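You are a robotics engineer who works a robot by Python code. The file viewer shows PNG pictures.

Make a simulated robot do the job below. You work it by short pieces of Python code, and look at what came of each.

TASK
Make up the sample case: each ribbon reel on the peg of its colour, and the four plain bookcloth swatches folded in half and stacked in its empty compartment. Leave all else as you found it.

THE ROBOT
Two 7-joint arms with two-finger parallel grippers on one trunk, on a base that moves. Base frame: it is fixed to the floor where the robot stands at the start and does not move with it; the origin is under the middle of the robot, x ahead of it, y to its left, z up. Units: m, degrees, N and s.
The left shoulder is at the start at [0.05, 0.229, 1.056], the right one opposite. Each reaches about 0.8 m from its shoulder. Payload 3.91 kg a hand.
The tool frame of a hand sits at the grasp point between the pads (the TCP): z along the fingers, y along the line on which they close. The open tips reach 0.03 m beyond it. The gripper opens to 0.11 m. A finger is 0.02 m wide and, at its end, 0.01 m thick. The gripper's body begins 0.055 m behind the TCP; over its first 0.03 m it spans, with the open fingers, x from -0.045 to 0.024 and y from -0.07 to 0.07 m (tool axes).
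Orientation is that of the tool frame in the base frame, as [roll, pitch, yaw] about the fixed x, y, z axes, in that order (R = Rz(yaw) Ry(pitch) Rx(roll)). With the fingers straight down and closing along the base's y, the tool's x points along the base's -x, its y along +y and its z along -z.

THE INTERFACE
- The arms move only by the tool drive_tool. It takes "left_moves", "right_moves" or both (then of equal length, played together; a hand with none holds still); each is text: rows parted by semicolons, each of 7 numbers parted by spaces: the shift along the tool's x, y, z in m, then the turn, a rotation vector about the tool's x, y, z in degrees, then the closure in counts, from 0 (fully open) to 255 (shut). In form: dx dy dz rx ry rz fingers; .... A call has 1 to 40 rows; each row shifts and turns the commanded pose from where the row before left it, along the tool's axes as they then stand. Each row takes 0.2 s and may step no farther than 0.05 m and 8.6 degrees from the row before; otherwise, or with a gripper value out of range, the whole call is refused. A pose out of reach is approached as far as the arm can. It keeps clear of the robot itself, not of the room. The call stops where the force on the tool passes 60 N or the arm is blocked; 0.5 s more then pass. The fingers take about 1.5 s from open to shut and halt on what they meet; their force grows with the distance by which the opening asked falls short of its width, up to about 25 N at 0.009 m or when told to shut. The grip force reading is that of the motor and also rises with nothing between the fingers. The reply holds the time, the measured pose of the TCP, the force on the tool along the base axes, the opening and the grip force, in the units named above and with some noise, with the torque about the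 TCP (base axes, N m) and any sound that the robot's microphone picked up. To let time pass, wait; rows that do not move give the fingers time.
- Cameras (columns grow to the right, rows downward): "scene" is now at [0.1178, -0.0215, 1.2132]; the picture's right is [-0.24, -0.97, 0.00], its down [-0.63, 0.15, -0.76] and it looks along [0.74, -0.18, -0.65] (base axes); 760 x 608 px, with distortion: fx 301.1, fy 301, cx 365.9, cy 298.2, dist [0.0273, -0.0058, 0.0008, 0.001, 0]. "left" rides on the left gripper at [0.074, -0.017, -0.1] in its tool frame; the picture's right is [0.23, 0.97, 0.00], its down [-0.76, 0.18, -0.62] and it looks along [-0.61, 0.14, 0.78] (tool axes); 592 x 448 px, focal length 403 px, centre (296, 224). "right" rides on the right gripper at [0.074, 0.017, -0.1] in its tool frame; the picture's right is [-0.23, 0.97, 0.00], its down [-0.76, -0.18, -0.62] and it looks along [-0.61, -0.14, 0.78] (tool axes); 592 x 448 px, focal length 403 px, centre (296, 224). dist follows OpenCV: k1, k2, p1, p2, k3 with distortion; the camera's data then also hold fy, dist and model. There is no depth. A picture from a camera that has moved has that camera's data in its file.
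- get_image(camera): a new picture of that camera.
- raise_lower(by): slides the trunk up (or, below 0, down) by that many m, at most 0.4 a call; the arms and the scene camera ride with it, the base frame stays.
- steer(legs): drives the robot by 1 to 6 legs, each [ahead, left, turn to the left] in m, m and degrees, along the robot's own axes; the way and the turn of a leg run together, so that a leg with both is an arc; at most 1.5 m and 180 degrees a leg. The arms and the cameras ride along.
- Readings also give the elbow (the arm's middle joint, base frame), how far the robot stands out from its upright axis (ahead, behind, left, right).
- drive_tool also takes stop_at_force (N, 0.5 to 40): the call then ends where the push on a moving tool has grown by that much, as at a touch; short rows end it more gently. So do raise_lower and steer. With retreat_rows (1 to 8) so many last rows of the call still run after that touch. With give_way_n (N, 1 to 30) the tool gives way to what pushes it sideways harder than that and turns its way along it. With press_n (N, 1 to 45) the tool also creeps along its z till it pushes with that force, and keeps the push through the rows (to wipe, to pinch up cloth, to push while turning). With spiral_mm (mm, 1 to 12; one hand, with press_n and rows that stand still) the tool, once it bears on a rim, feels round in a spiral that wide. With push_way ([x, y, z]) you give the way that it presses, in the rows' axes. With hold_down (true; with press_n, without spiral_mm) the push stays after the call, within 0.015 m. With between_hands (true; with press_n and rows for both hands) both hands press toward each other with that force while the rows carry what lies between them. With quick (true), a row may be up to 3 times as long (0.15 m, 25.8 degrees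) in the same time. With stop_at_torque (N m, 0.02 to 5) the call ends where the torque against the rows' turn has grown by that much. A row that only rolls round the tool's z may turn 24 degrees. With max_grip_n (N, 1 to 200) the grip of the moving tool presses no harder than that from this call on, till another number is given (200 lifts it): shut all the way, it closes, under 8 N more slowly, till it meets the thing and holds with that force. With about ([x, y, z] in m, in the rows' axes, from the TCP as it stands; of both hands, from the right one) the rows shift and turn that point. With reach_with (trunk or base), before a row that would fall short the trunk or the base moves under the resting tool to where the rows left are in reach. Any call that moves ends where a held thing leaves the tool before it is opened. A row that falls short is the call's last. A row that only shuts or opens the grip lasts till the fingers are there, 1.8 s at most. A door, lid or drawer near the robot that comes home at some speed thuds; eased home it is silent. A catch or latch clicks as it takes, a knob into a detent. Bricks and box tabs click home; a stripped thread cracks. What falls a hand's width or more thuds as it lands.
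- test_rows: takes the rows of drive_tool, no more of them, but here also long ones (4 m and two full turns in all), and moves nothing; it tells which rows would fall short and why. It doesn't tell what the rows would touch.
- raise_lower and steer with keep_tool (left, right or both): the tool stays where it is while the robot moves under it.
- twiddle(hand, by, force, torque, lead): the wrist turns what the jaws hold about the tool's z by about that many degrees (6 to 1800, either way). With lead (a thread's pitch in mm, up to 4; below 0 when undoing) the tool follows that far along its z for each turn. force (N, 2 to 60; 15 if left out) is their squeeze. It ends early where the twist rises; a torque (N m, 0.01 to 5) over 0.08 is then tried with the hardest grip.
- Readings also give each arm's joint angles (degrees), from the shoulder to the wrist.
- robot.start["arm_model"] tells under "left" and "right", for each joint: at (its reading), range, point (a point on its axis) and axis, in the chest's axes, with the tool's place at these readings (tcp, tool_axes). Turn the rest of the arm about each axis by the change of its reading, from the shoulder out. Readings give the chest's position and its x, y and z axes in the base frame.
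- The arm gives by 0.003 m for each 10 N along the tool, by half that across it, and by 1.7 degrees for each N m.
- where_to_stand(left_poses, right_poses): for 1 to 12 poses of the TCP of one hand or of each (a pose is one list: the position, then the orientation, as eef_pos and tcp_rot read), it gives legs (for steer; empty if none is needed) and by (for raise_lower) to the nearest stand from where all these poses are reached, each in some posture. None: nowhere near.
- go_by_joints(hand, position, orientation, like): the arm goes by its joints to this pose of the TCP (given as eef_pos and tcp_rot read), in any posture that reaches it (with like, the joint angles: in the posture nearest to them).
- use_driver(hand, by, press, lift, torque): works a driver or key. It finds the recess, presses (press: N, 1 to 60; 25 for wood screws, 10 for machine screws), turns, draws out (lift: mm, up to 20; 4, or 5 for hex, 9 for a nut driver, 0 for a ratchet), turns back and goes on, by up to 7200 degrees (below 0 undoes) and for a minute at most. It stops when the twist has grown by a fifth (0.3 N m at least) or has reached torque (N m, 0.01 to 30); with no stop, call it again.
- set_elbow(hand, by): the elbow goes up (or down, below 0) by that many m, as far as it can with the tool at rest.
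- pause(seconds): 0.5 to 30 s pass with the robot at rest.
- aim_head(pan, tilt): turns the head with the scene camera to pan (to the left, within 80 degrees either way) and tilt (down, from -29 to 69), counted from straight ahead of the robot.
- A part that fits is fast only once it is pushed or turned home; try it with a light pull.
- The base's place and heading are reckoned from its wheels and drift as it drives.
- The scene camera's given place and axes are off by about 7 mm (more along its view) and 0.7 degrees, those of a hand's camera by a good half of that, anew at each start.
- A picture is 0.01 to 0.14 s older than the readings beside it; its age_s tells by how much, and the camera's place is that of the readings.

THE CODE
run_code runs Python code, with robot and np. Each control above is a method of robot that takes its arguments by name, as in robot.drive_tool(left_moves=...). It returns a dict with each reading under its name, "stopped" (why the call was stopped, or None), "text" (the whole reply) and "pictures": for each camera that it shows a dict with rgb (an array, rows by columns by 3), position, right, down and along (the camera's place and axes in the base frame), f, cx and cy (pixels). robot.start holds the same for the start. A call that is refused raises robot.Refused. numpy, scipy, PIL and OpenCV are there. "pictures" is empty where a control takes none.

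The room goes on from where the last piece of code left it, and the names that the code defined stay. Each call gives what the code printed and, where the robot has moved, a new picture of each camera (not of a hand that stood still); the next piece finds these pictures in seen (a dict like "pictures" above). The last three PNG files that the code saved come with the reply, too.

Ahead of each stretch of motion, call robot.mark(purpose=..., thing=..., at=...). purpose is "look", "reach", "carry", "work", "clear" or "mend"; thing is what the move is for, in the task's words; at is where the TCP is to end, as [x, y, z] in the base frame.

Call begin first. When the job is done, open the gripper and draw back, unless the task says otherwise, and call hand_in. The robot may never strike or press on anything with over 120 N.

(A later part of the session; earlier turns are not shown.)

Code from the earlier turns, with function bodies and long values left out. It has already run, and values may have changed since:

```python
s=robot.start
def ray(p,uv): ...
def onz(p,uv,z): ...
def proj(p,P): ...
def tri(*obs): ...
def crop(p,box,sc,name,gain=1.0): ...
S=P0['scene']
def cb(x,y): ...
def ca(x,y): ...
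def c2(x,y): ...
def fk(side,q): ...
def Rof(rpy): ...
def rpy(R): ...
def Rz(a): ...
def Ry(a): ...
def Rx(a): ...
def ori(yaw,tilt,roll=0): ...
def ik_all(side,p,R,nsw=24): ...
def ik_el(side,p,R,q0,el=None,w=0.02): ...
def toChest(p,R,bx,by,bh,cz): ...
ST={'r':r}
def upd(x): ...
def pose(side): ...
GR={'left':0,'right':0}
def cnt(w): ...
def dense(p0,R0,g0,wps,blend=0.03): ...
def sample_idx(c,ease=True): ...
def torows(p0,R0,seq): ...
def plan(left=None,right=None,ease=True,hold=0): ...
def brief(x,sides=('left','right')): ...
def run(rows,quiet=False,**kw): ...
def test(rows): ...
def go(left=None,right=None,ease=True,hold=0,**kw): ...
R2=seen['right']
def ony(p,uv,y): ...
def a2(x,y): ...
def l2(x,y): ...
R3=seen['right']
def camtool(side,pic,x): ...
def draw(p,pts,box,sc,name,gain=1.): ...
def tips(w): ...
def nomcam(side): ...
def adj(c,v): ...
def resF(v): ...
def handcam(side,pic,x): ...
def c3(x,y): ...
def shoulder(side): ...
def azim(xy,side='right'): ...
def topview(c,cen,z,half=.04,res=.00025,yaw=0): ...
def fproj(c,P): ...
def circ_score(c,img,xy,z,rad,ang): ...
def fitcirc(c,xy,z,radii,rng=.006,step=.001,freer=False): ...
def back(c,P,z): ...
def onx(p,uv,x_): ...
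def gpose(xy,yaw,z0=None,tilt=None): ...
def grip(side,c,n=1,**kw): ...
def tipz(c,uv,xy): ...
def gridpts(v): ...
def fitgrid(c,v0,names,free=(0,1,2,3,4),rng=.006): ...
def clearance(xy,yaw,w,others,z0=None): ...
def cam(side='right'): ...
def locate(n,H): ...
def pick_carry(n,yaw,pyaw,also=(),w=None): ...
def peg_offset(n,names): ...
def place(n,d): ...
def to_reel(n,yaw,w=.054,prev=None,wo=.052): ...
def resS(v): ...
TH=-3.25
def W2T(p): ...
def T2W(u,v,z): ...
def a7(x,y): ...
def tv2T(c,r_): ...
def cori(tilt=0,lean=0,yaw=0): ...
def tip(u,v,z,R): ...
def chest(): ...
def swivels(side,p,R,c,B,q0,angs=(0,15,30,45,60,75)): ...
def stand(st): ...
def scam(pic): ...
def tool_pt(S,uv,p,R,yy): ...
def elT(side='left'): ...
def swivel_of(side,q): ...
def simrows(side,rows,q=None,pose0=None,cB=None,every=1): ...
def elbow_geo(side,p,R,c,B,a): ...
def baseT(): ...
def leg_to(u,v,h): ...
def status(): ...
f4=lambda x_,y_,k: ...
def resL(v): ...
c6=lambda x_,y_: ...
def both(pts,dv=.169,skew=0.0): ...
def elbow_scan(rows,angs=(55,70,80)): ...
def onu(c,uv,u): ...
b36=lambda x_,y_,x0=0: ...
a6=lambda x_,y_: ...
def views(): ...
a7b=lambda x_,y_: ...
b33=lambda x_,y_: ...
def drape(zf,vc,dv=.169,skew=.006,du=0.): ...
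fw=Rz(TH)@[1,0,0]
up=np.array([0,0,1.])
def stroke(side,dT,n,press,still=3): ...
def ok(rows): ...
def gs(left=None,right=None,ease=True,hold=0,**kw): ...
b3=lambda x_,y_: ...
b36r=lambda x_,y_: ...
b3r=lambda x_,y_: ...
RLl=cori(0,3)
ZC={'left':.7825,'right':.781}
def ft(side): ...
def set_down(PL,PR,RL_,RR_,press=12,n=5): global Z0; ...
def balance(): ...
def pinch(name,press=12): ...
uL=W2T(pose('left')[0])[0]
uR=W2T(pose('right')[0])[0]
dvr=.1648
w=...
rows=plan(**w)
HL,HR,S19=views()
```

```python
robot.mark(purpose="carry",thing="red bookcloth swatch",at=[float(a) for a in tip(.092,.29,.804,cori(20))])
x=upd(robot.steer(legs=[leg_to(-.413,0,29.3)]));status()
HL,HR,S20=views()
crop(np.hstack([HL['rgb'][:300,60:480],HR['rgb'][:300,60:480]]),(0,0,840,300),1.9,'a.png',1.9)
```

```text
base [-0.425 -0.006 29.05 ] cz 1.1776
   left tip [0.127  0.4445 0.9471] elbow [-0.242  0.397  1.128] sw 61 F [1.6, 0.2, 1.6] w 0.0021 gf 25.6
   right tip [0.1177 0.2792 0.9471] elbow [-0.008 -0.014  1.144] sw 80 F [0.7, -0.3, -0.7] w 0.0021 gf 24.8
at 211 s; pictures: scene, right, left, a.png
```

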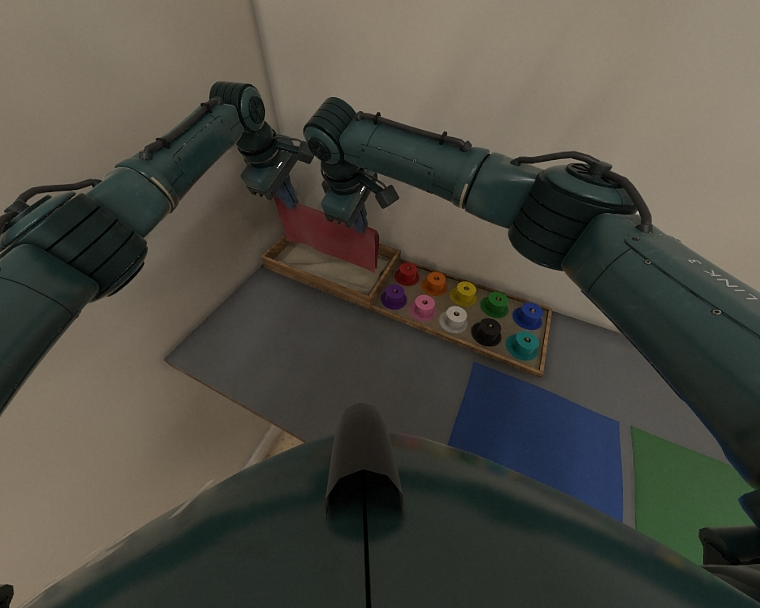

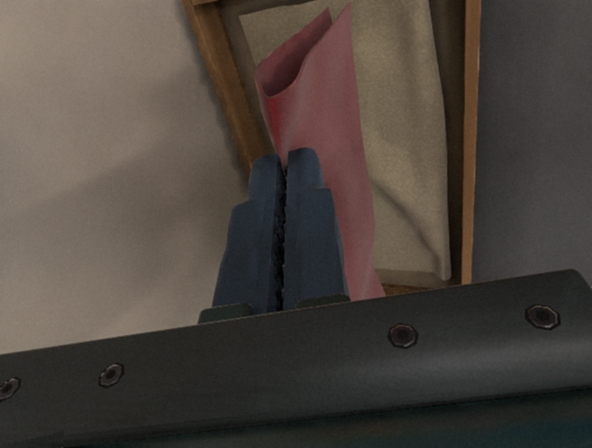

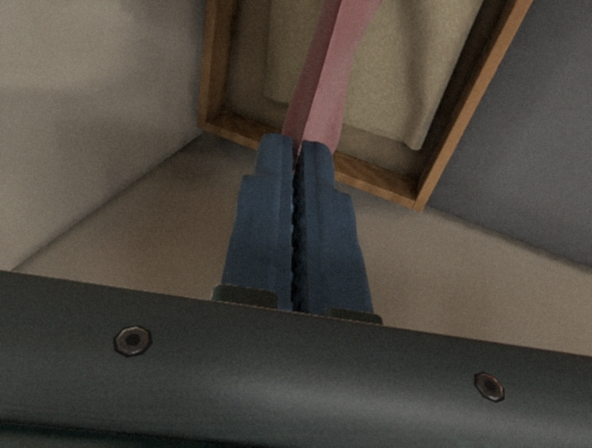

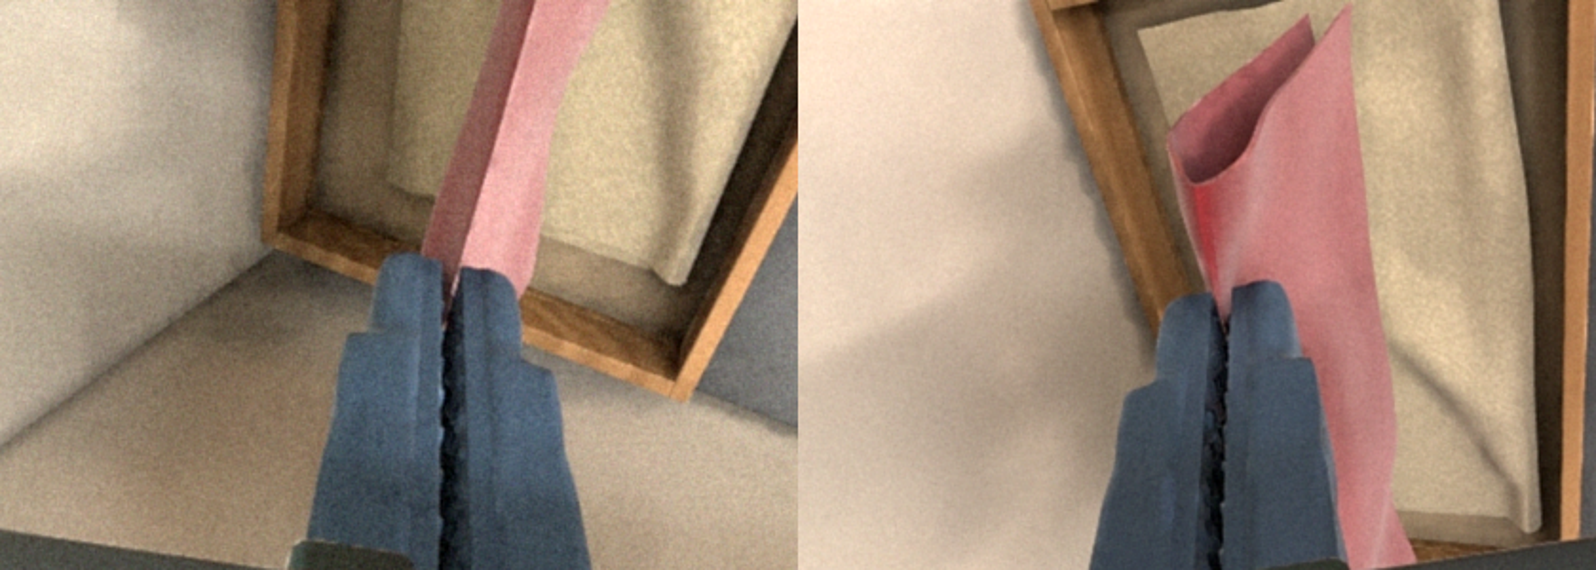

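```python
print(x['stopped'],[l for l in x['text'].split('\n') if l.split(':')[0] not in s])
lq=lambda x_,y_:(60+x_/1.9-.24,y_/1.9-.24);rq=lambda x_,y_:(60+(x_-798)/1.9-.24,y_/1.9-.24)
print('L iFL',W2T(onz(HL,lq(276,236),.8145)),'iNL',W2T(onz(HL,lq(675,380),.8145)),'floor FL',W2T(onz(HL,lq(310,208),.787)),'cream',W2T(onz(HL,lq(386,183),.791)),W2T(onz(HL,lq(683,284),.797)))
print('R iFR',W2T(onz(HR,rq(1052,8),.8145)),'near in',W2T(onz(HR,rq(1568,10),.8145)),'cream FR',W2T(onz(HR,rq(1138,30),.791)))
def drape2(zf,vc,dv,skew,u0=.203,u1=.095):
    du=u1-.095
    return both([(u0,vc,zf+.140,45,dict(v=.022,b=.012)),(u0-.002,vc,zf+.113,44,dict(v=.014,b=.008)),(u0-.022,vc,zf+.097,39,dict(v=.013,b=.012)),(.135+du/2+(u0-.203)/2,vc,zf+.058,31,dict(v=.013,b=.015)),(.100+du,vc,zf+.022,24,dict(v=.012,b=.006)),(.095+du,vc,zf+.011,22,dict(v=.007))],dv=dv,skew=skew)
w=drape2(.793,.373,dvr,.008);rows=plan(**w);print(ok(rows));elbow_scan(rows)
```

```text
stopped in leg 1: the robot was blocked (trunk on something outside, right, 0.78 m up); the commanded pose is now the measured one ['the trunk leant on something, up to 73 N', 'stops so far: 1', 'stopped in leg 1: the robot was blocked (trunk on something outside, right, 0.78 m up); the commanded pose is now the measured one']
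L iFL [0.2294 0.5143 0.8145] iNL [0.0666 0.5138 0.8145] floor FL [0.229  0.5115 0.787 ] cream [0.1964 0.4886 0.791 ] [0.0767 0.4855 0.797 ]
R iFR [0.2239 0.2337 0.8145] near in [0.0613 0.2618 0.8145] cream FR [0.2074 0.2495 0.791 ]
True
left D 0.582 0.602 ('elbow v max', array([0.403, 0.416, 0.422]))
right D 0.558 0.576
at 211 s; pictures: scene
```

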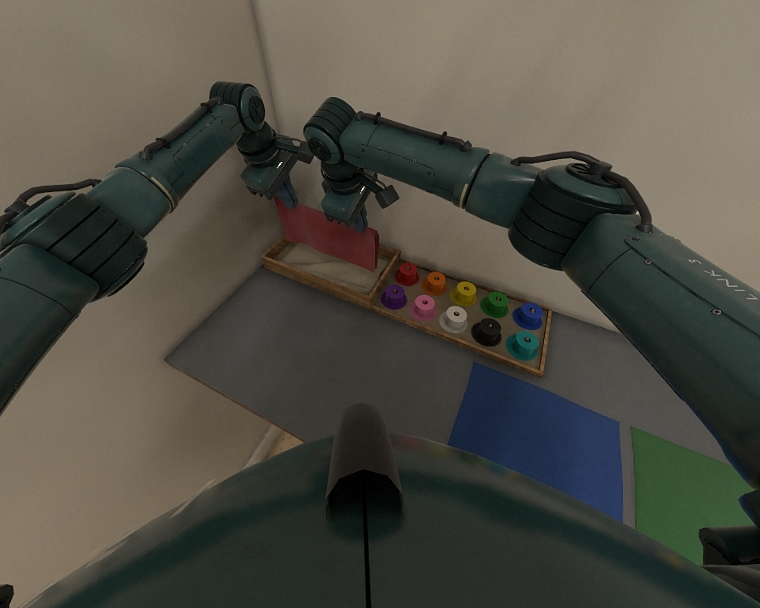

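```python
w=drape2(.793,.368,dvr,.008)
robot.mark(purpose="carry",thing="red bookcloth swatch",at=[float(a) for a in w['right'][-1]['p']])
x=gs(**w);status()
HL,HR,S21=views()
crop(np.hstack([HL['rgb'][:300,0:440],HR['rgb'][:300,20:420]]),(0,0,840,300),1.9,'a.png',1.9)
```

```text
base [-0.425 -0.006 29.05 ] cz 1.1769
   left tip [0.0989 0.4505 0.804 ] elbow [-0.277  0.404  1.049] sw 61 F [1.8, 0.6, 1.9] w 0.0021 gf 25.1
   right tip [0.0911 0.2858 0.8038] elbow [-0.036 -0.004  1.071] sw 80 F [0.9, -0.8, -0.6] w 0.0021 gf 25.5
at 215 s; pictures: scene, right, left, a.png
```

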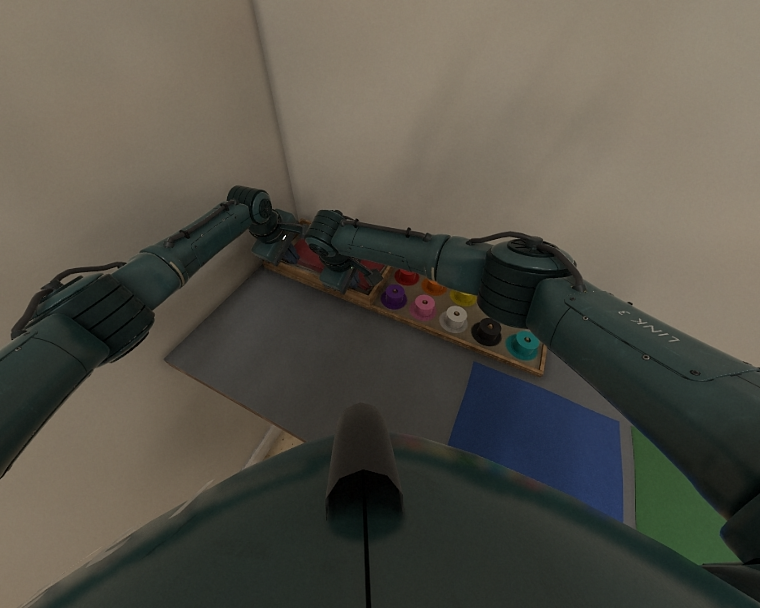

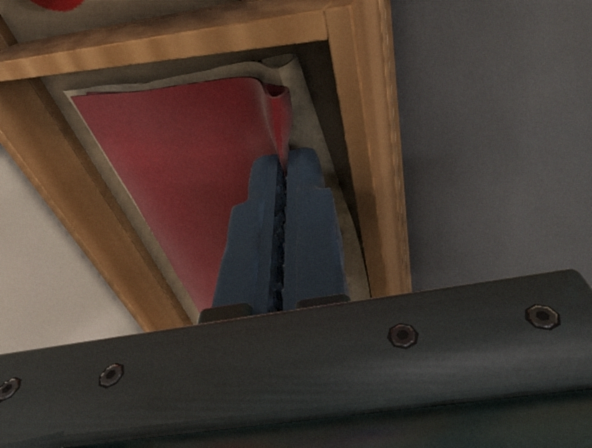

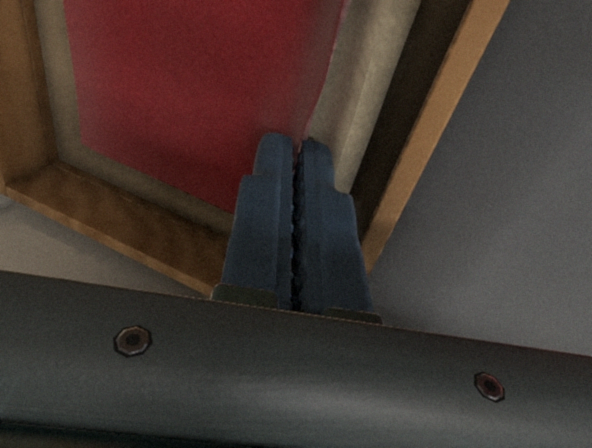

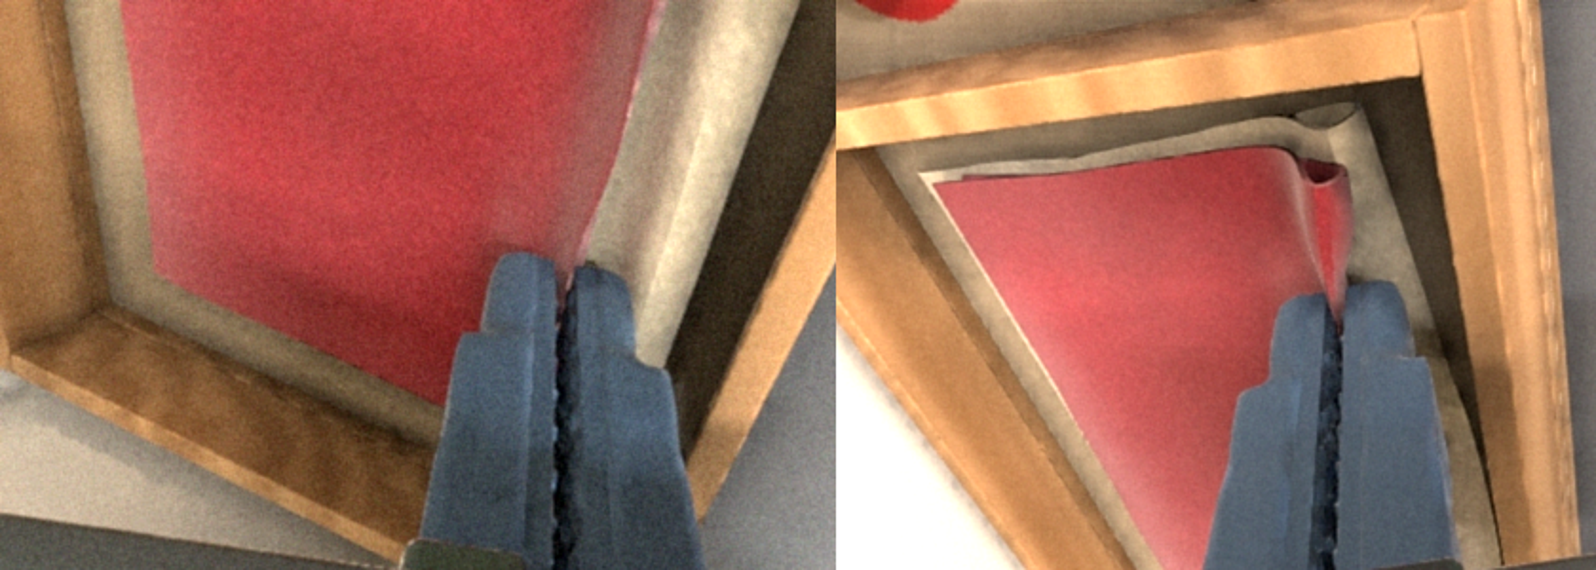

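```python
def release(name,w=.018):
    pl_,Rl_=pose('left');pr_,Rr_=pose('right')
    robot.mark(purpose="clear",thing=name+" bookcloth swatch",at=[float(a) for a in pr_+[0,0,.08]])
    gs(left=[dict(p=pl_+.001*fw+.003*up,g=cnt(w),v=.001)],right=[dict(p=pr_+.001*fw+.003*up,g=cnt(w),v=.001)],ease=False,hold=1)
    return pose('left')[0],pose('right')[0]
for nm,c_,uv,z in(('far leg foot',S,(627,352),0),('bar',S,(700,365),0.1),('bar',S,(700,365),0),('near foot',S,(737,460),0),('bar end',S,(758,415),0.1),('R2 bar',R2,(482,243),0),('R2 bar',R2,(590,205),0),('R2 bar .15',R2,(482,243),.15),('R2 bit',R2,(388,228),0),('R3',R3,(530,265),0),('R3',R3,(590,255),0),('R3',R3,(518,240),0.1),('table2 front',S,(490,347),.778),('table2 front',S,(690,318),.778)): print(nm,W2T(onz(c_,uv,z)).round(3))
crop(R3,(370,200,592,310),6,'b.png',1.6);crop(S,(560,290,760,500),5,'c.png',1.4)
pl_,pr_=release('red')
R=cori(22)
x=gs(left=[dict(p=pl_-.010*fw+.028*up,v=.014,b=.012),dict(p=tip(.11,.44,.885,R),R=R,g=cnt(.034))],right=[dict(p=pr_-.010*fw+.028*up,v=.014,b=.012),dict(p=tip(.102,.262,.885,R),R=R,g=cnt(.034))]);status()
HL,HR,S22=views();crop(S22,(250,190,410,330),7,'a.png',2.2)
```

```text
far leg foot [ 0.19 -1.74  0.  ]
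bar [ 0.009 -1.869  0.1  ]
bar [ 0.061 -2.014  0.   ]
near foot [-0.328 -1.709  0.   ]
bar end [-0.226 -1.847  0.1  ]
R2 bar [-1.296 -0.643  0.   ]
R2 bar [-1.305 -0.989  0.   ]
R2 bar .15 [-1.136 -0.63   0.15 ]
R2 bit [-1.067 -0.382  0.   ]
R3 [-1.271 -0.422  0.   ]
R3 [-1.339 -0.615  0.   ]
R3 [-1.01  -0.406  0.1  ]
table2 front [-0.243 -0.55   0.778]
table2 front [-0.241 -0.983  0.778]
base [-0.425 -0.006 29.05 ] cz 1.1773
   left tip [0.1105 0.4393 0.8847] elbow [-0.272  0.415  1.079] sw 60 F [2.0, 0.7, 1.7] w 0.0345 gf 0.1
   right tip [0.1032 0.2621 0.8844] elbow [-0.001 -0.038  1.11 ] sw 81 F [0.7, -1.1, -0.9] w 0.0347 gf 0.0
at 219 s; pictures: scene, right, left, b.png, c.png, a.png
```

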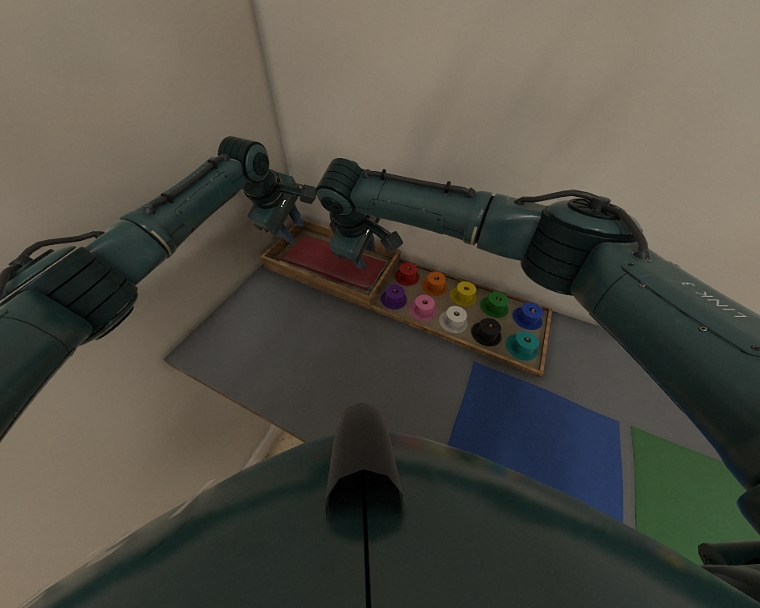

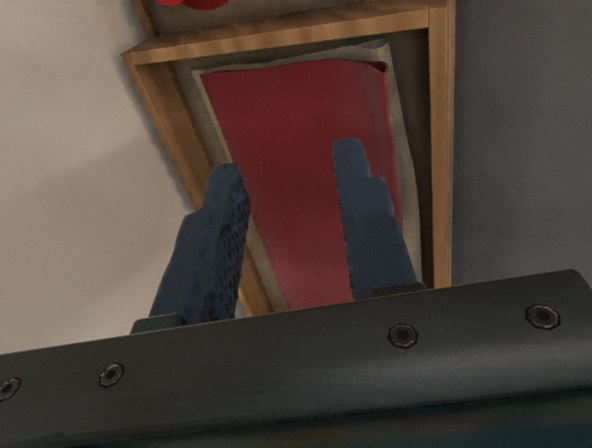

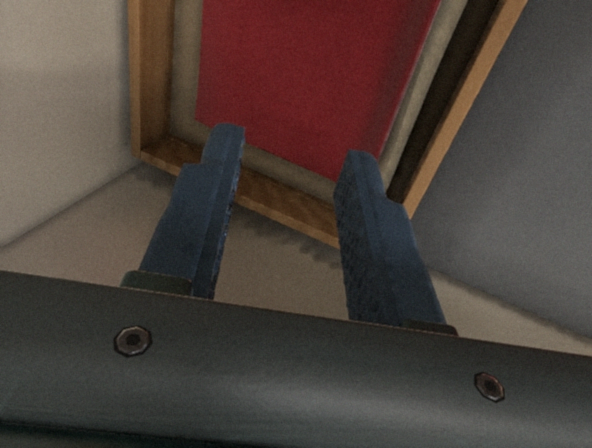

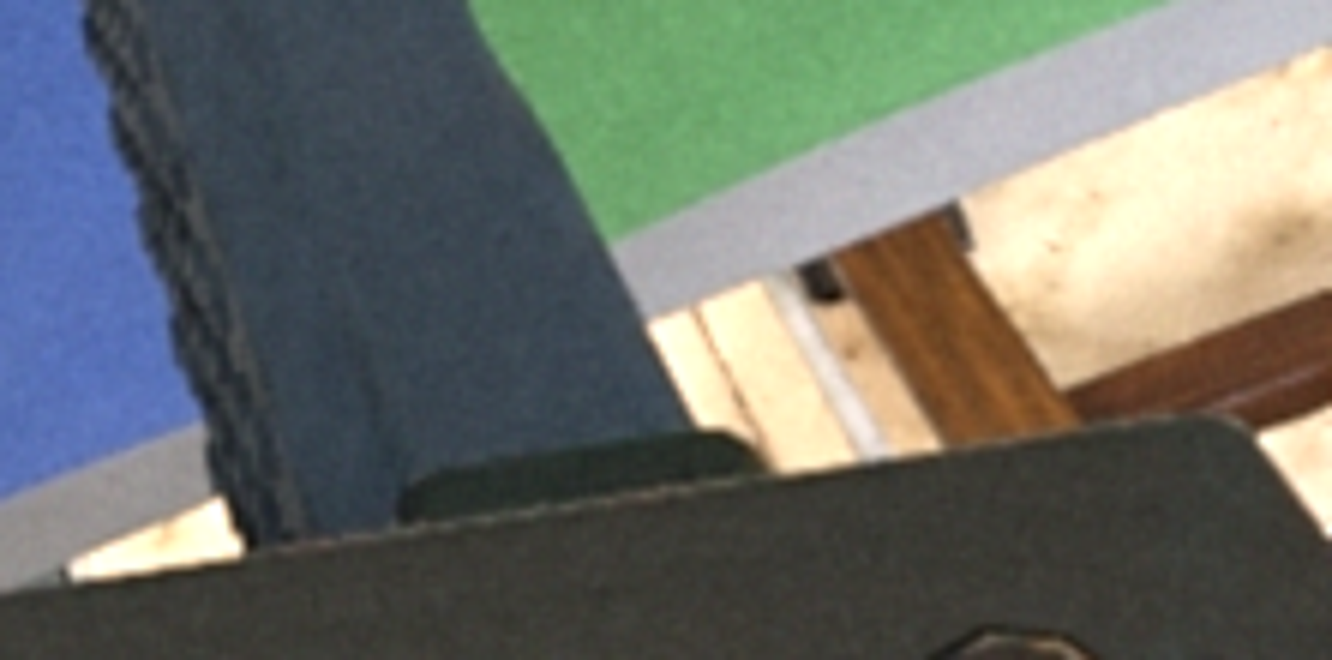

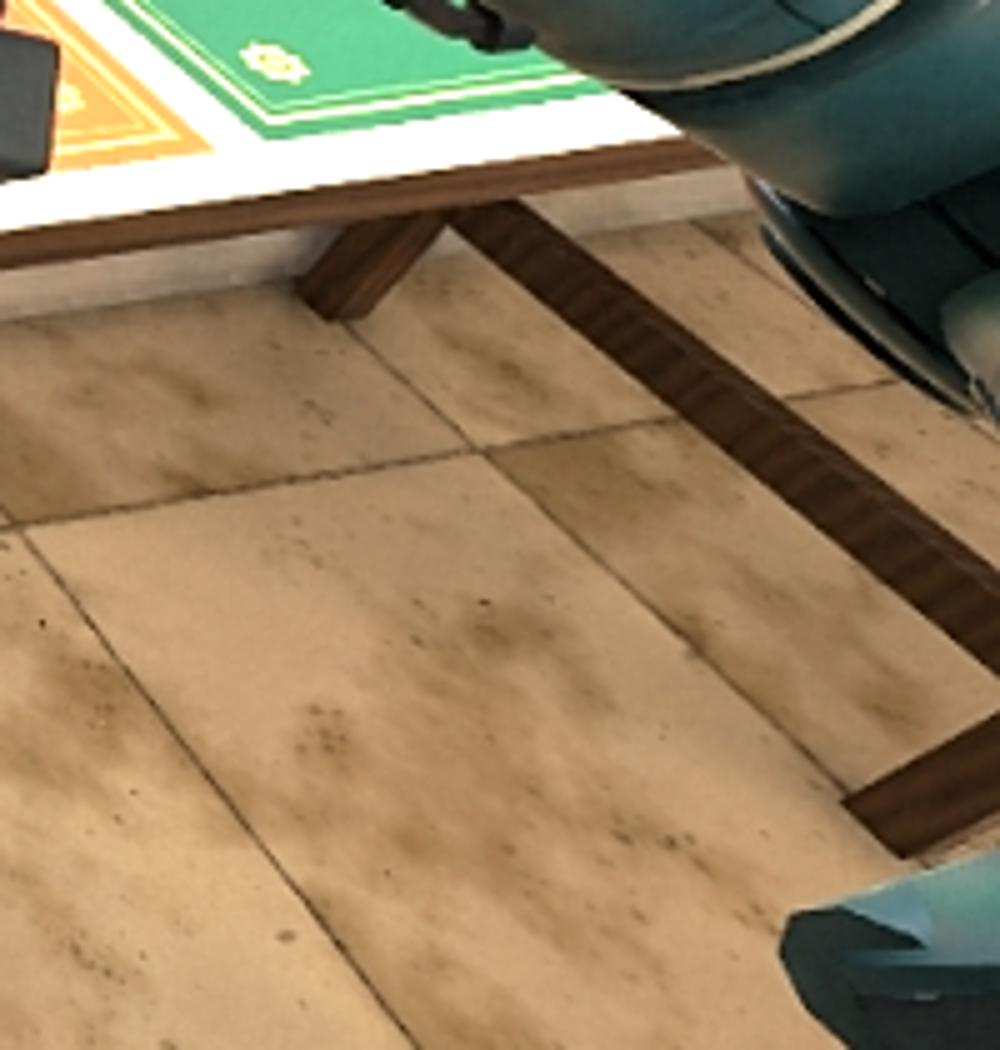

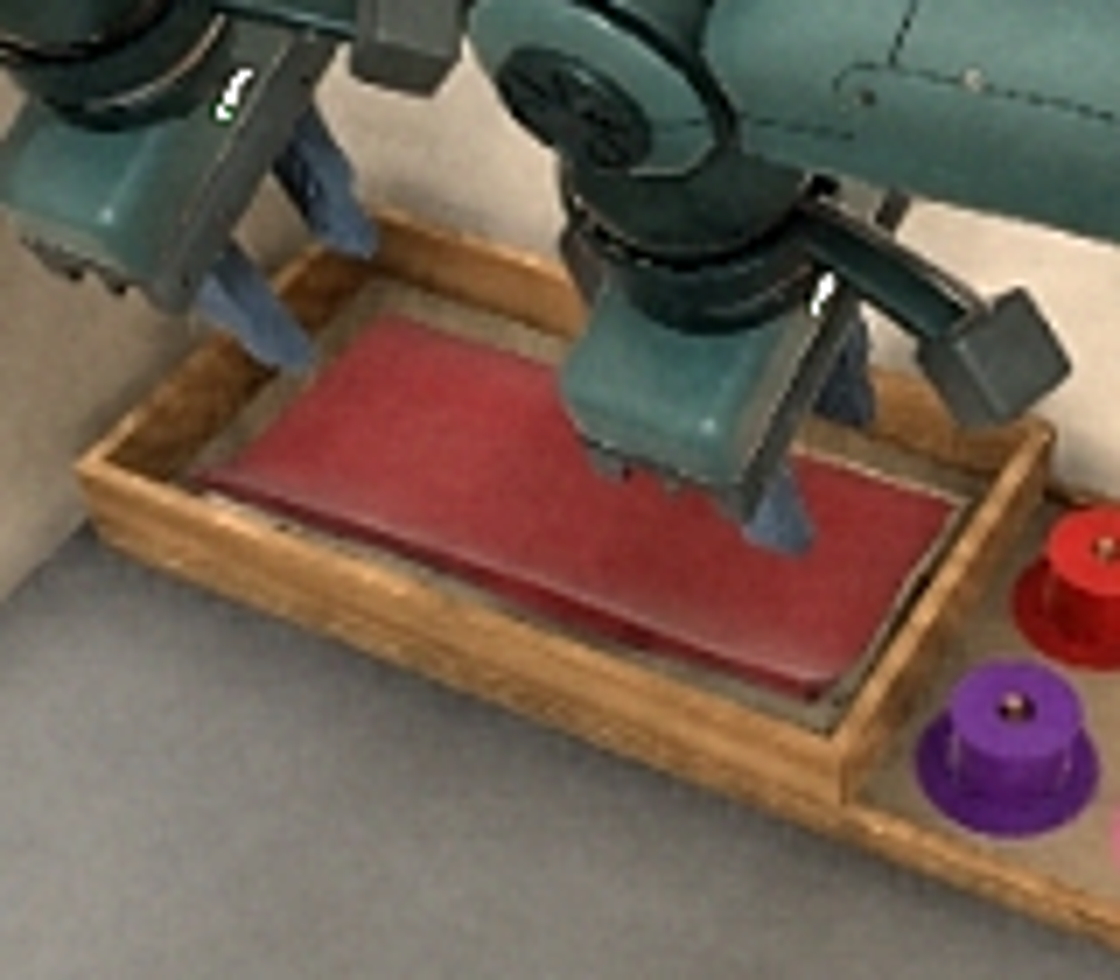

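```python
X,e=tri((HR,(386,66)),(S22,(250+820/7-.43,190+688/7-.43)));print('red fold end',W2T(X),e)
X,e=tri((HR,(201,74)),(S22,(250+952/7-.43,190+508/7-.43)));print('red hem corner',W2T(X),e)
X,e=tri((HL,(195,120)),(S22,(250+390/7-.43,190+313/7-.43)));print('red left hem corner',W2T(X),e)
X,e=tri((R2,(387,225)),(R3,(528,234)));print('beam end',W2T(X),e)
def plane(c,a,b):
    o1,d1=ray(c,a);o2,d2=ray(c,b);n=np.cross(d1,d2);return o1,n/np.linalg.norm(n)
def hit(c,uv,pl_):
    o1,d1=ray(c,uv);return o1+d1*((pl_[0]-o1)@pl_[1])/(d1@pl_[1])
P3=plane(R3,(500,248),(515,275));print('white bar',[W2T(hit(R2,q,P3)).round(3) for q in((384,236),(397,292))])
P3=plane(R3,(548,266),(591,249));print('dark bar',[W2T(hit(R2,q,P3)).round(3) for q in((478,236),(590,197))])
for st in[(-.425,-.006,29.05),(-.435,.015,26.5),(-.435,.025,25),(-.432,.01,27)]:
    c_,B_=stand(st+(1.177,));print(st)
    for nm,u,z,t in(('far hi',.207,.95,45),('far',.205,.915,44),('mid',.139,.86,31),('near',.099,.815,22),('leave',.11,.885,22)):
        R=cori(t);Dr,_=elbow_geo('right',tip(u-.008,.28,z,R),R,c_,B_,60);E=[elbow_geo('left',tip(u,.456,z,R),R,c_,B_,a) for a in(60,68)]
        print('   %-10s DR %.3f DL %.3f'%(nm,Dr,E[0][0]),[round(float(e[1][1]),3) for e in E])
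```

```text
red fold end [0.0794 0.2491 0.8148] [0.0006, 0.0006]
red hem corner [0.2037 0.255  0.785 ] [0.0008, 0.0008]
red left hem corner [0.205  0.4961 0.7891] [0.0039, 0.0039]
beam end [-0.8651 -0.419   0.223 ] [0.0005, 0.0005]
white bar [array([-1.104, -0.354, -0.012]), array([-1.103, -0.35 ,  0.247])]
dark bar [array([-1.062, -0.623,  0.189]), array([-1.158, -0.948,  0.108])]
(-0.425, -0.006, 29.05)
   far hi     DR 0.563 DL 0.598 [0.388, 0.392]
   far        DR 0.568 DL 0.603 [0.377, 0.38]
   mid        DR 0.559 DL 0.584 [0.406, 0.412]
   near       DR 0.562 DL 0.584 [0.406, 0.412]
   leave      DR 0.552 DL 0.578 [0.414, 0.42]
(-0.435, 0.015, 26.5)
   far hi     DR 0.562 DL 0.589 [0.416, 0.421]
   far        DR 0.567 DL 0.594 [0.407, 0.411]
   mid        DR 0.557 DL 0.575 [0.43, 0.437]
   near       DR 0.560 DL 0.574 [0.429, 0.436]
   leave      DR 0.550 DL 0.569 [0.437, 0.444]
(-0.435, 0.025, 25)
   far hi     DR 0.560 DL 0.579 [0.434, 0.44]
   far        DR 0.565 DL 0.585 [0.426, 0.432]
   mid        DR 0.555 DL 0.565 [0.445, 0.453]
   near       DR 0.557 DL 0.565 [0.445, 0.453]
   leave      DR 0.548 DL 0.559 [0.453, 0.46]
(-0.432, 0.01, 27)
   far hi     DR 0.562 DL 0.590 [0.411, 0.416]
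   far        DR 0.567 DL 0.595 [0.402, 0.406]
   mid        DR 0.558 DL 0.576 [0.425, 0.432]
   near       DR 0.560 DL 0.575 [0.425, 0.432]
   leave      DR 0.551 DL 0.570 [0.433, 0.44]
at 219 s; pictures: none, as the robot has not moved
```

```python
def step(u,v,h):
    x=upd(robot.steer(legs=[leg_to(u,v,h)]))
    print('steer:',x['stopped'],[l for l in x['text'].split('\n') if l.split(':')[0] not in s]);status();return x
robot.mark(purpose="reach",thing="blue bookcloth swatch",at=[float(a) for a in tip(-.096,-.225,.78,cori())])
x=step(-.465,-.25,26.5)
assert not x['stopped']
R=cori()
x=gs([dict(p=tip(-.03,.03,.88,cori(8)),R=cori(8),v=.038),dict(p=tip(-.092,-.05,.838,R),R=R,v=.03)],[dict(p=tip(-.036,-.148,.88,cori(8)),R=cori(8),v=.038),dict(p=tip(-.098,-.228,.838,R),R=R,v=.03)]);status()
```

```text
steer: None ['stops so far: 1']
base [-0.465 -0.249 26.55 ] cz 1.1774
   left tip [0.0914 0.1688 0.8847] elbow [-0.292  0.163  1.079] sw 60 F [1.8, 0.7, 1.8] w 0.0345 gf 0.0
   right tip [ 0.0754 -0.0082  0.8841] elbow [-0.043 -0.303  1.11 ] sw 81 F [0.8, -1.0, -0.9] w 0.0347 gf 0.2
base [-0.465 -0.249 26.55 ] cz 1.1775
   left tip [-0.0929 -0.0499  0.8375] elbow [-0.318  0.145  1.013] sw 59 F [2.4, 1.9, 2.0] w 0.0345 gf 0.0
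   right tip [-0.0991 -0.2282  0.8383] elbow [-0.041 -0.523  1.067] sw 79 F [1.0, -1.1, -0.2] w 0.0347 gf 0.1
at 224 s; pictures: scene, right, left
```

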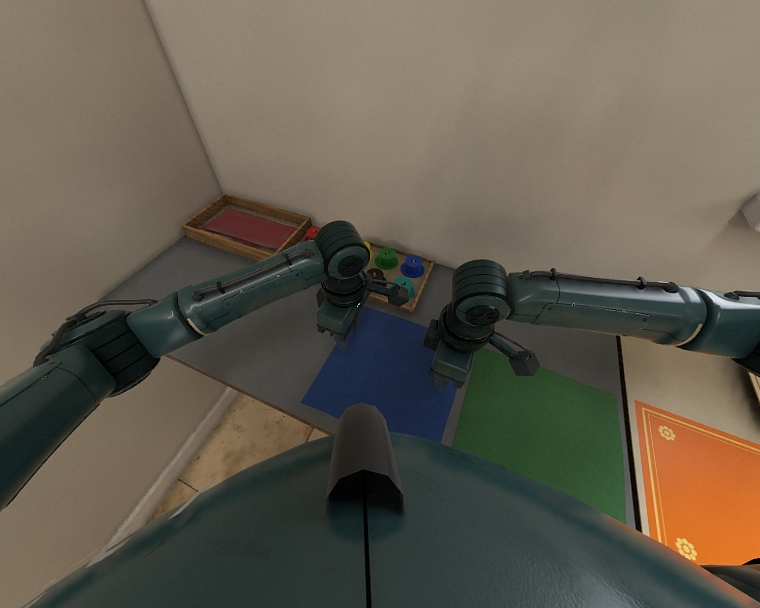

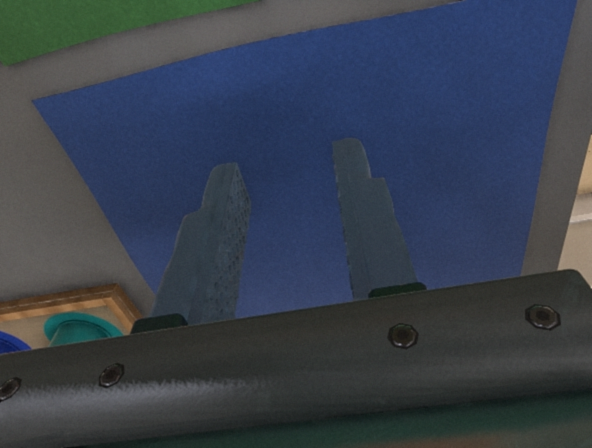

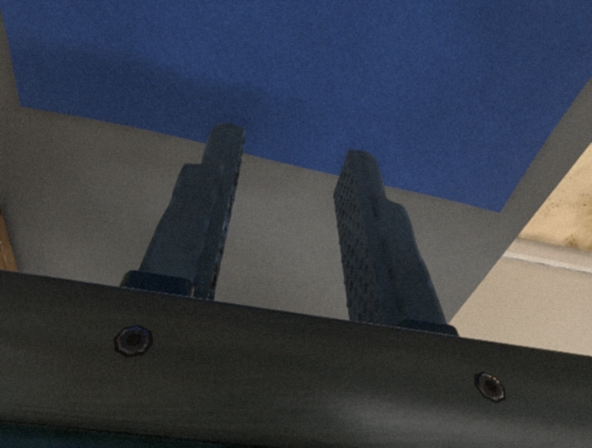

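```python
HL,HR,S23=views()
def pts(H,side,L_): return [W2T(onz(H,q,ZC[side]))[:2] for q in L_]
print('L corners',pts(HL,'left',[(20.5,104),(500,212)]),'near',pts(HL,'left',[(590,77),(545,146)]),'far',pts(HL,'left',[(3,3)]),'side',pts(HL,'left',[(290,165)]),'table edge',pts(HL,'left',[(590,143),(450,320)]))
print('R corner',pts(HR,'right',[(31,100)]),'far',pts(HR,'right',[(85,182),(155,293)]),'near',pts(HR,'right',[(578,2),(551,112),(521,274)]),'side',pts(HR,'right',[(290,35),(455,4)]),'table edge',pts(HR,'right',[(590,140),(556,268)]))
draw(HL,[(20.5,104),(500,212),(590,77),(545,146),(3,3),(290,165)],(0,0,592,260),2.4,'a.png',1.6)
draw(HR,[(31,100),(85,182),(155,293),(578,2),(551,112),(521,274),(290,35),(455,4)],(0,0,592,310),2.4,'b.png',1.4)
```

```text
L corners [array([ 0.0281, -0.0207]), array([-0.219 , -0.0146])] near [array([-0.2178, -0.0906]), array([-0.2188, -0.0563])] far [array([ 0.0271, -0.0632])] side [array([-0.0991, -0.0174])] table edge [array([-0.2393, -0.0627]), array([-0.2355,  0.0787])]
R corner [array([ 0.0209, -0.2624])] far [array([ 0.0209, -0.2146]), array([ 0.0229, -0.1218])] near [array([-0.2268, -0.2484]), array([-0.2236, -0.2   ]), array([-0.2222, -0.0847])] side [array([-0.1072, -0.2628]), array([-0.177 , -0.2591])] table edge [array([-0.2454, -0.1795]), array([-0.2439, -0.0855])]
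at 224 s; pictures: a.png, b.png
```

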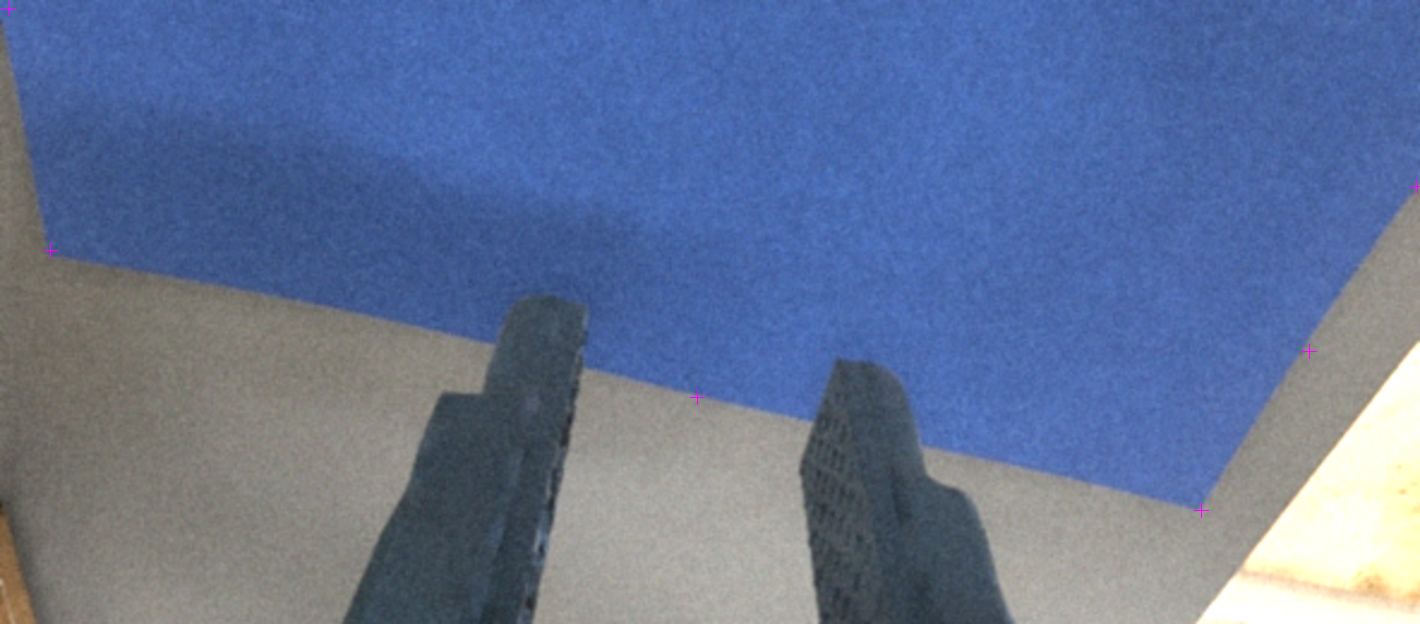

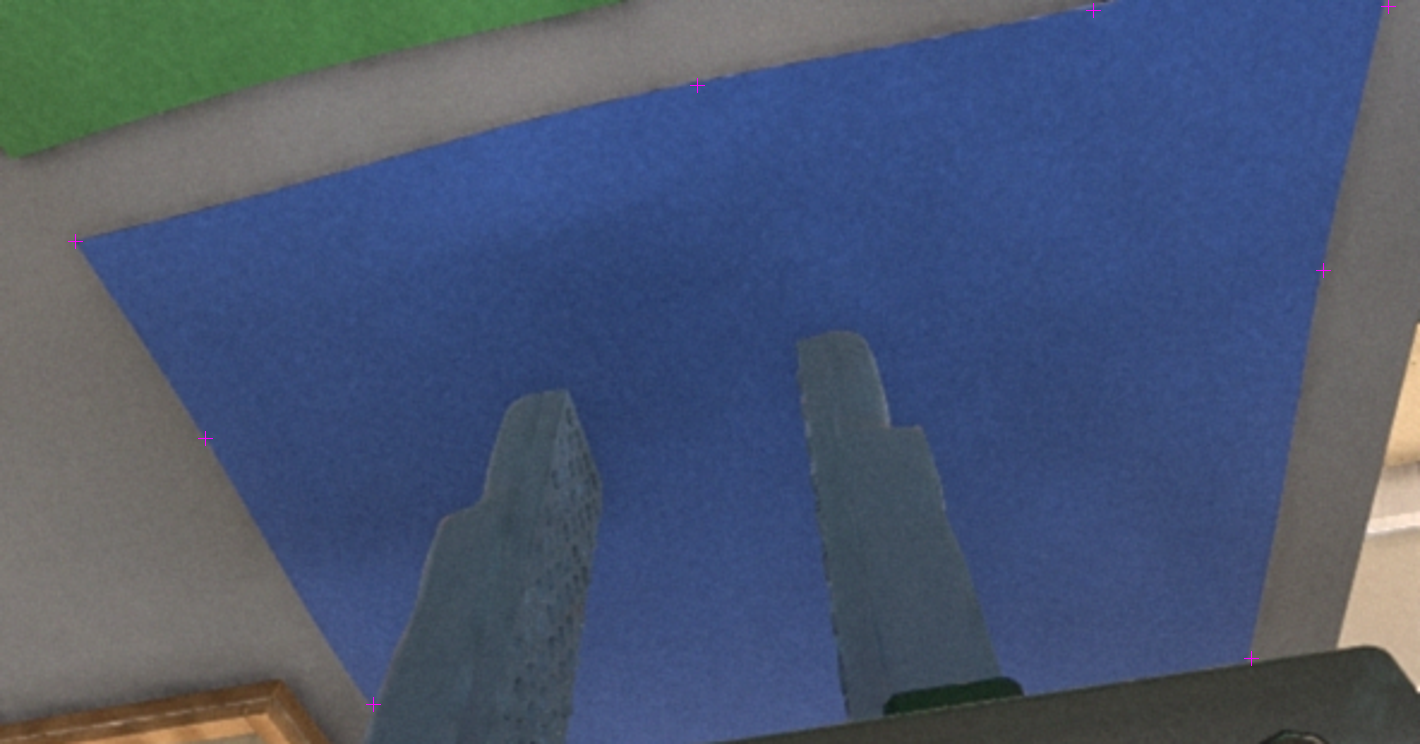

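```python
set_down((-.095,-.0535),(-.1018,-.229),cori(),cori())
pinch('blue')
HL,HR,S24=views();crop(np.hstack([HL['rgb'][:300,120:470],HR['rgb'][:300,120:470]]),(0,0,700,300),2.2,'a.png',1.8)
```

```text
base [-0.465 -0.249 26.55 ] cz 1.1765
   left tip [-0.0942 -0.054   0.7824] elbow [-0.327  0.135  0.991] sw 59 F [0.5, 3.9, 13.2] w 0.0345 gf 0.1
   right tip [-0.1016 -0.2295  0.7808] elbow [-0.049 -0.522  1.046] sw 80 F [1.0, -3.5, 11.8] w 0.034 gf 0.0
left dF [-1.9  1.8 11.3] centre of push from the tip middle (u,v) mm [-2.8 -6.1]
right dF [ 0.5 -2.5 12.1] centre of push from the tip middle (u,v) mm [-13.9  -5.3]
{'left': ['0 0 0 -0.05 0 0 176', '0 0 0 0 0 0 255'], 'right': ['0 0 0 -0.29 0 0 176', '0 0 0 0 0 0 255']}
base [-0.465 -0.249 26.55 ] cz 1.1765
   left tip [-0.0944 -0.0545  0.7824] elbow [-0.328  0.136  0.991] sw 59 F [2.4, 1.5, 10.7] w 0.0023 gf 17.8
   right tip [-0.1023 -0.2286  0.7808] elbow [-0.05  -0.522  1.045] sw 80 F [-1.6, -2.5, 13.5] w 0.0076 gf 4.0
left dF [ 0.1 -0.5  8.8] centre of push from the tip middle (u,v) mm [-1.7  3.9]
right dF [-2.1 -1.6 13.8] centre of push from the tip middle (u,v) mm [-4.5 -2.8]
at 232 s; pictures: scene, right, left, a.png
```

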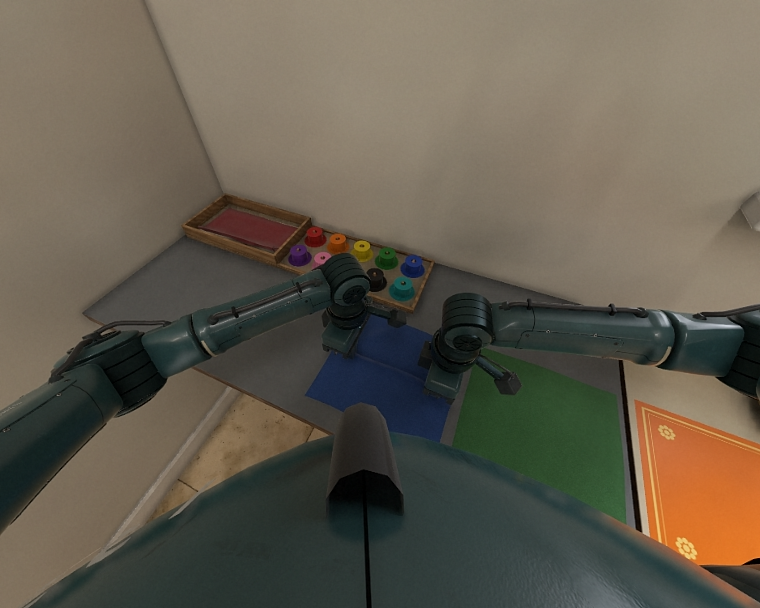

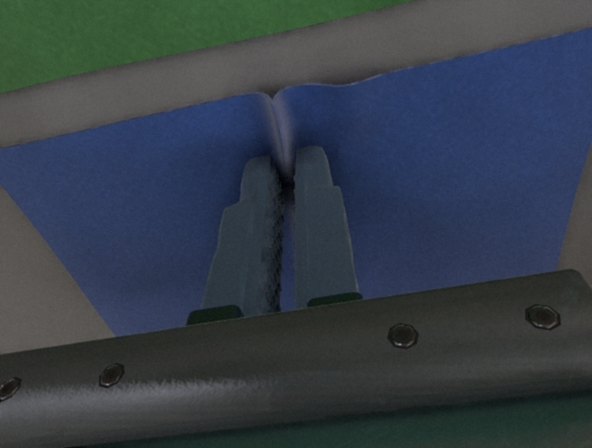

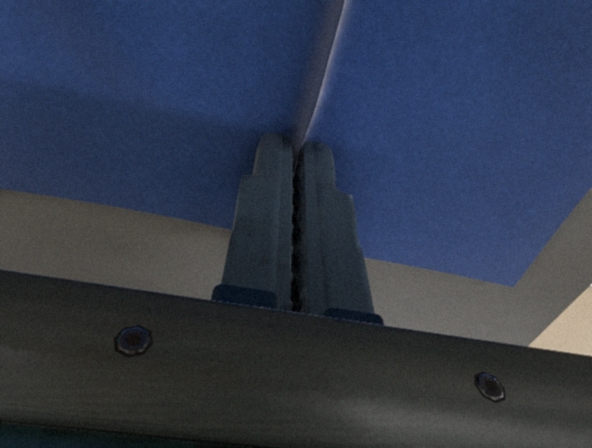

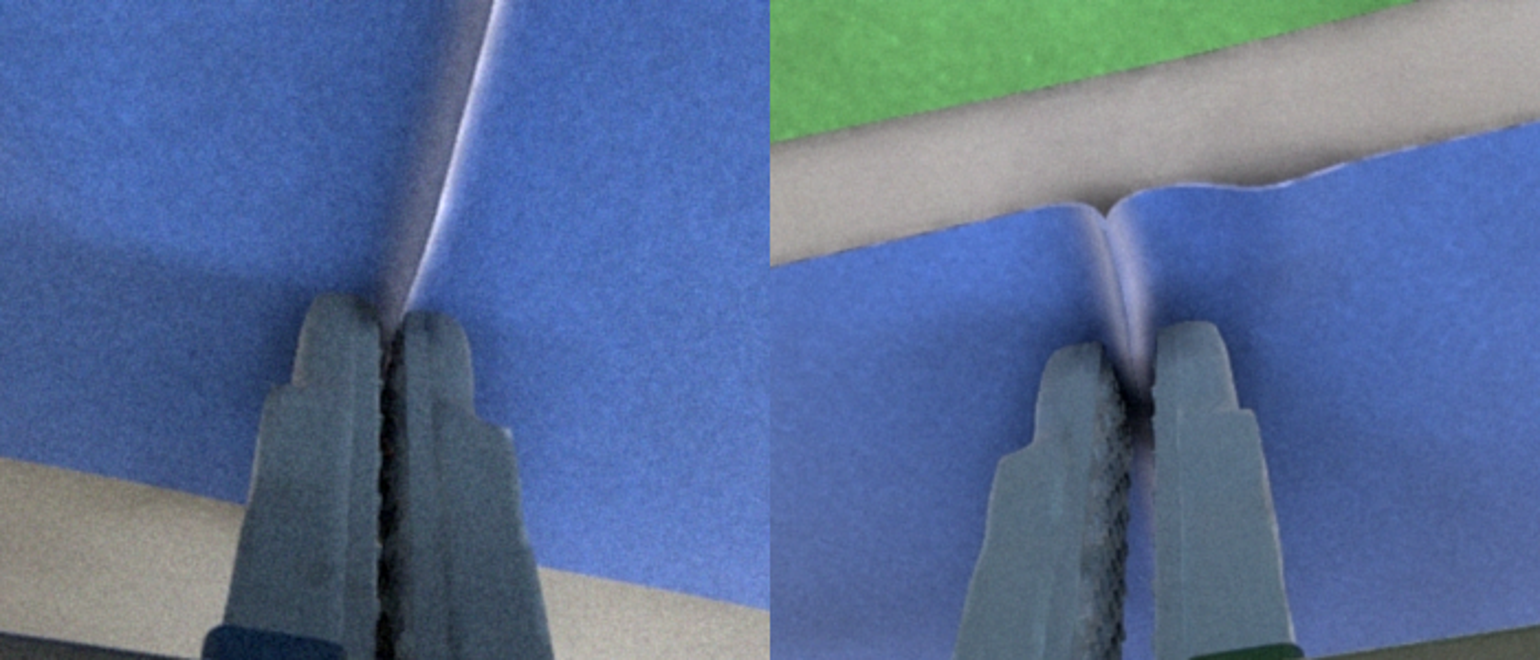

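```python
uL=W2T(pose('left')[0])[0];uR=W2T(pose('right')[0])[0]
print('L near',uL-W2T(onz(HL,(513,287),ZC['left']))[0],'R near',uR-W2T(onz(HR,(557,268),ZC['right']))[0],'R far',W2T(onz(HR,(114,334),ZC['right']))[0]-uR)
x=run({k:['0 0 0 0 0 0 255']*2 for k in('left','right')},quiet=True);status()
assert x['right_gripper_width']<.006
dvb=.1745
w=both([(-.092,-.14,.86,0,dict(v=.025)),(-.04,-.09,.94,12,dict(v=.032)),(.10,.09,.965,32,dict(v=.036))],dv=dvb,skew=.0075)
rows=plan(**w);elbow_scan(rows,(60,66))
robot.mark(purpose="work",thing="blue bookcloth swatch",at=[float(a) for a in w['right'][-1]['p']])
x=gs(**w);status()
```

```text
L near 0.10995496859020394 R near 0.10850339391733484 R far 0.11217130450927361
base [-0.465 -0.249 26.55 ] cz 1.1765
   left tip [-0.0944 -0.0545  0.7824] elbow [-0.328  0.136  0.991] sw 59 F [2.1, 1.4, 11.8] w 0.0023 gf 17.8
   right tip [-0.1023 -0.2286  0.7809] elbow [-0.05  -0.522  1.045] sw 80 F [-1.5, -2.2, 12.8] w 0.0076 gf 3.3
Traceback (most recent call last):
  File "code84", line 5, in <module>
    assert x['right_gripper_width']<.006
           ^^^^^^^^^^^^^^^^^^^^^^^^^^^^^
AssertionError
at 233 s; pictures: scene
```

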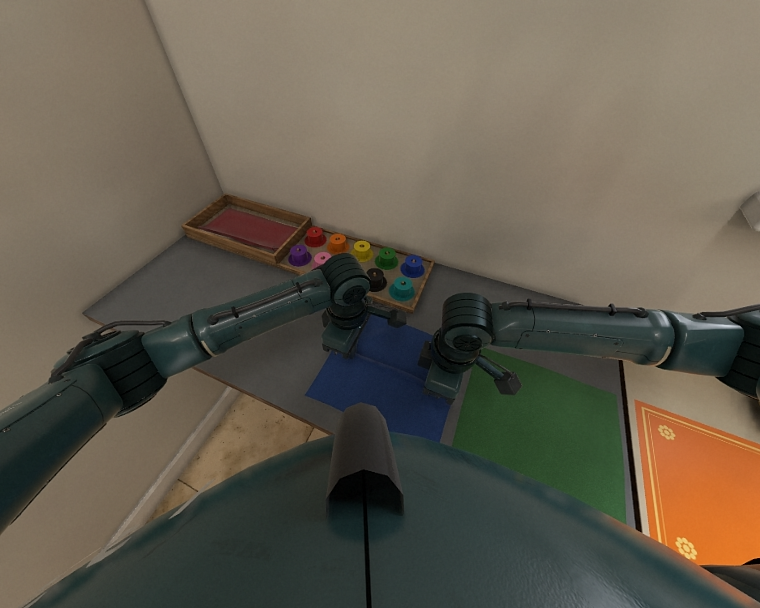

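```python
x=run({k:['0 0 -0.002 0 0 0 255']*2+['0 0 0 0 0 0 255'] for k in('left','right')},quiet=True);status()
HL,HR,S24=views();crop(np.hstack([HL['rgb'][:300,120:470],HR['rgb'][:300,120:470]]),(0,0,700,300),2.2,'a.png',1.8)
```

```text
base [-0.465 -0.249 26.55 ] cz 1.1767
   left tip [-0.0944 -0.0544  0.7825] elbow [-0.328  0.136  0.991] sw 59 F [2.8, 0.8, 5.5] w 0.0023 gf 18.5
   right tip [-0.1017 -0.2287  0.7809] elbow [-0.05  -0.522  1.045] sw 80 F [-0.4, -0.8, 3.4] w 0.0023 gf 20.5
at 234 s; pictures: scene, right, a.png
```

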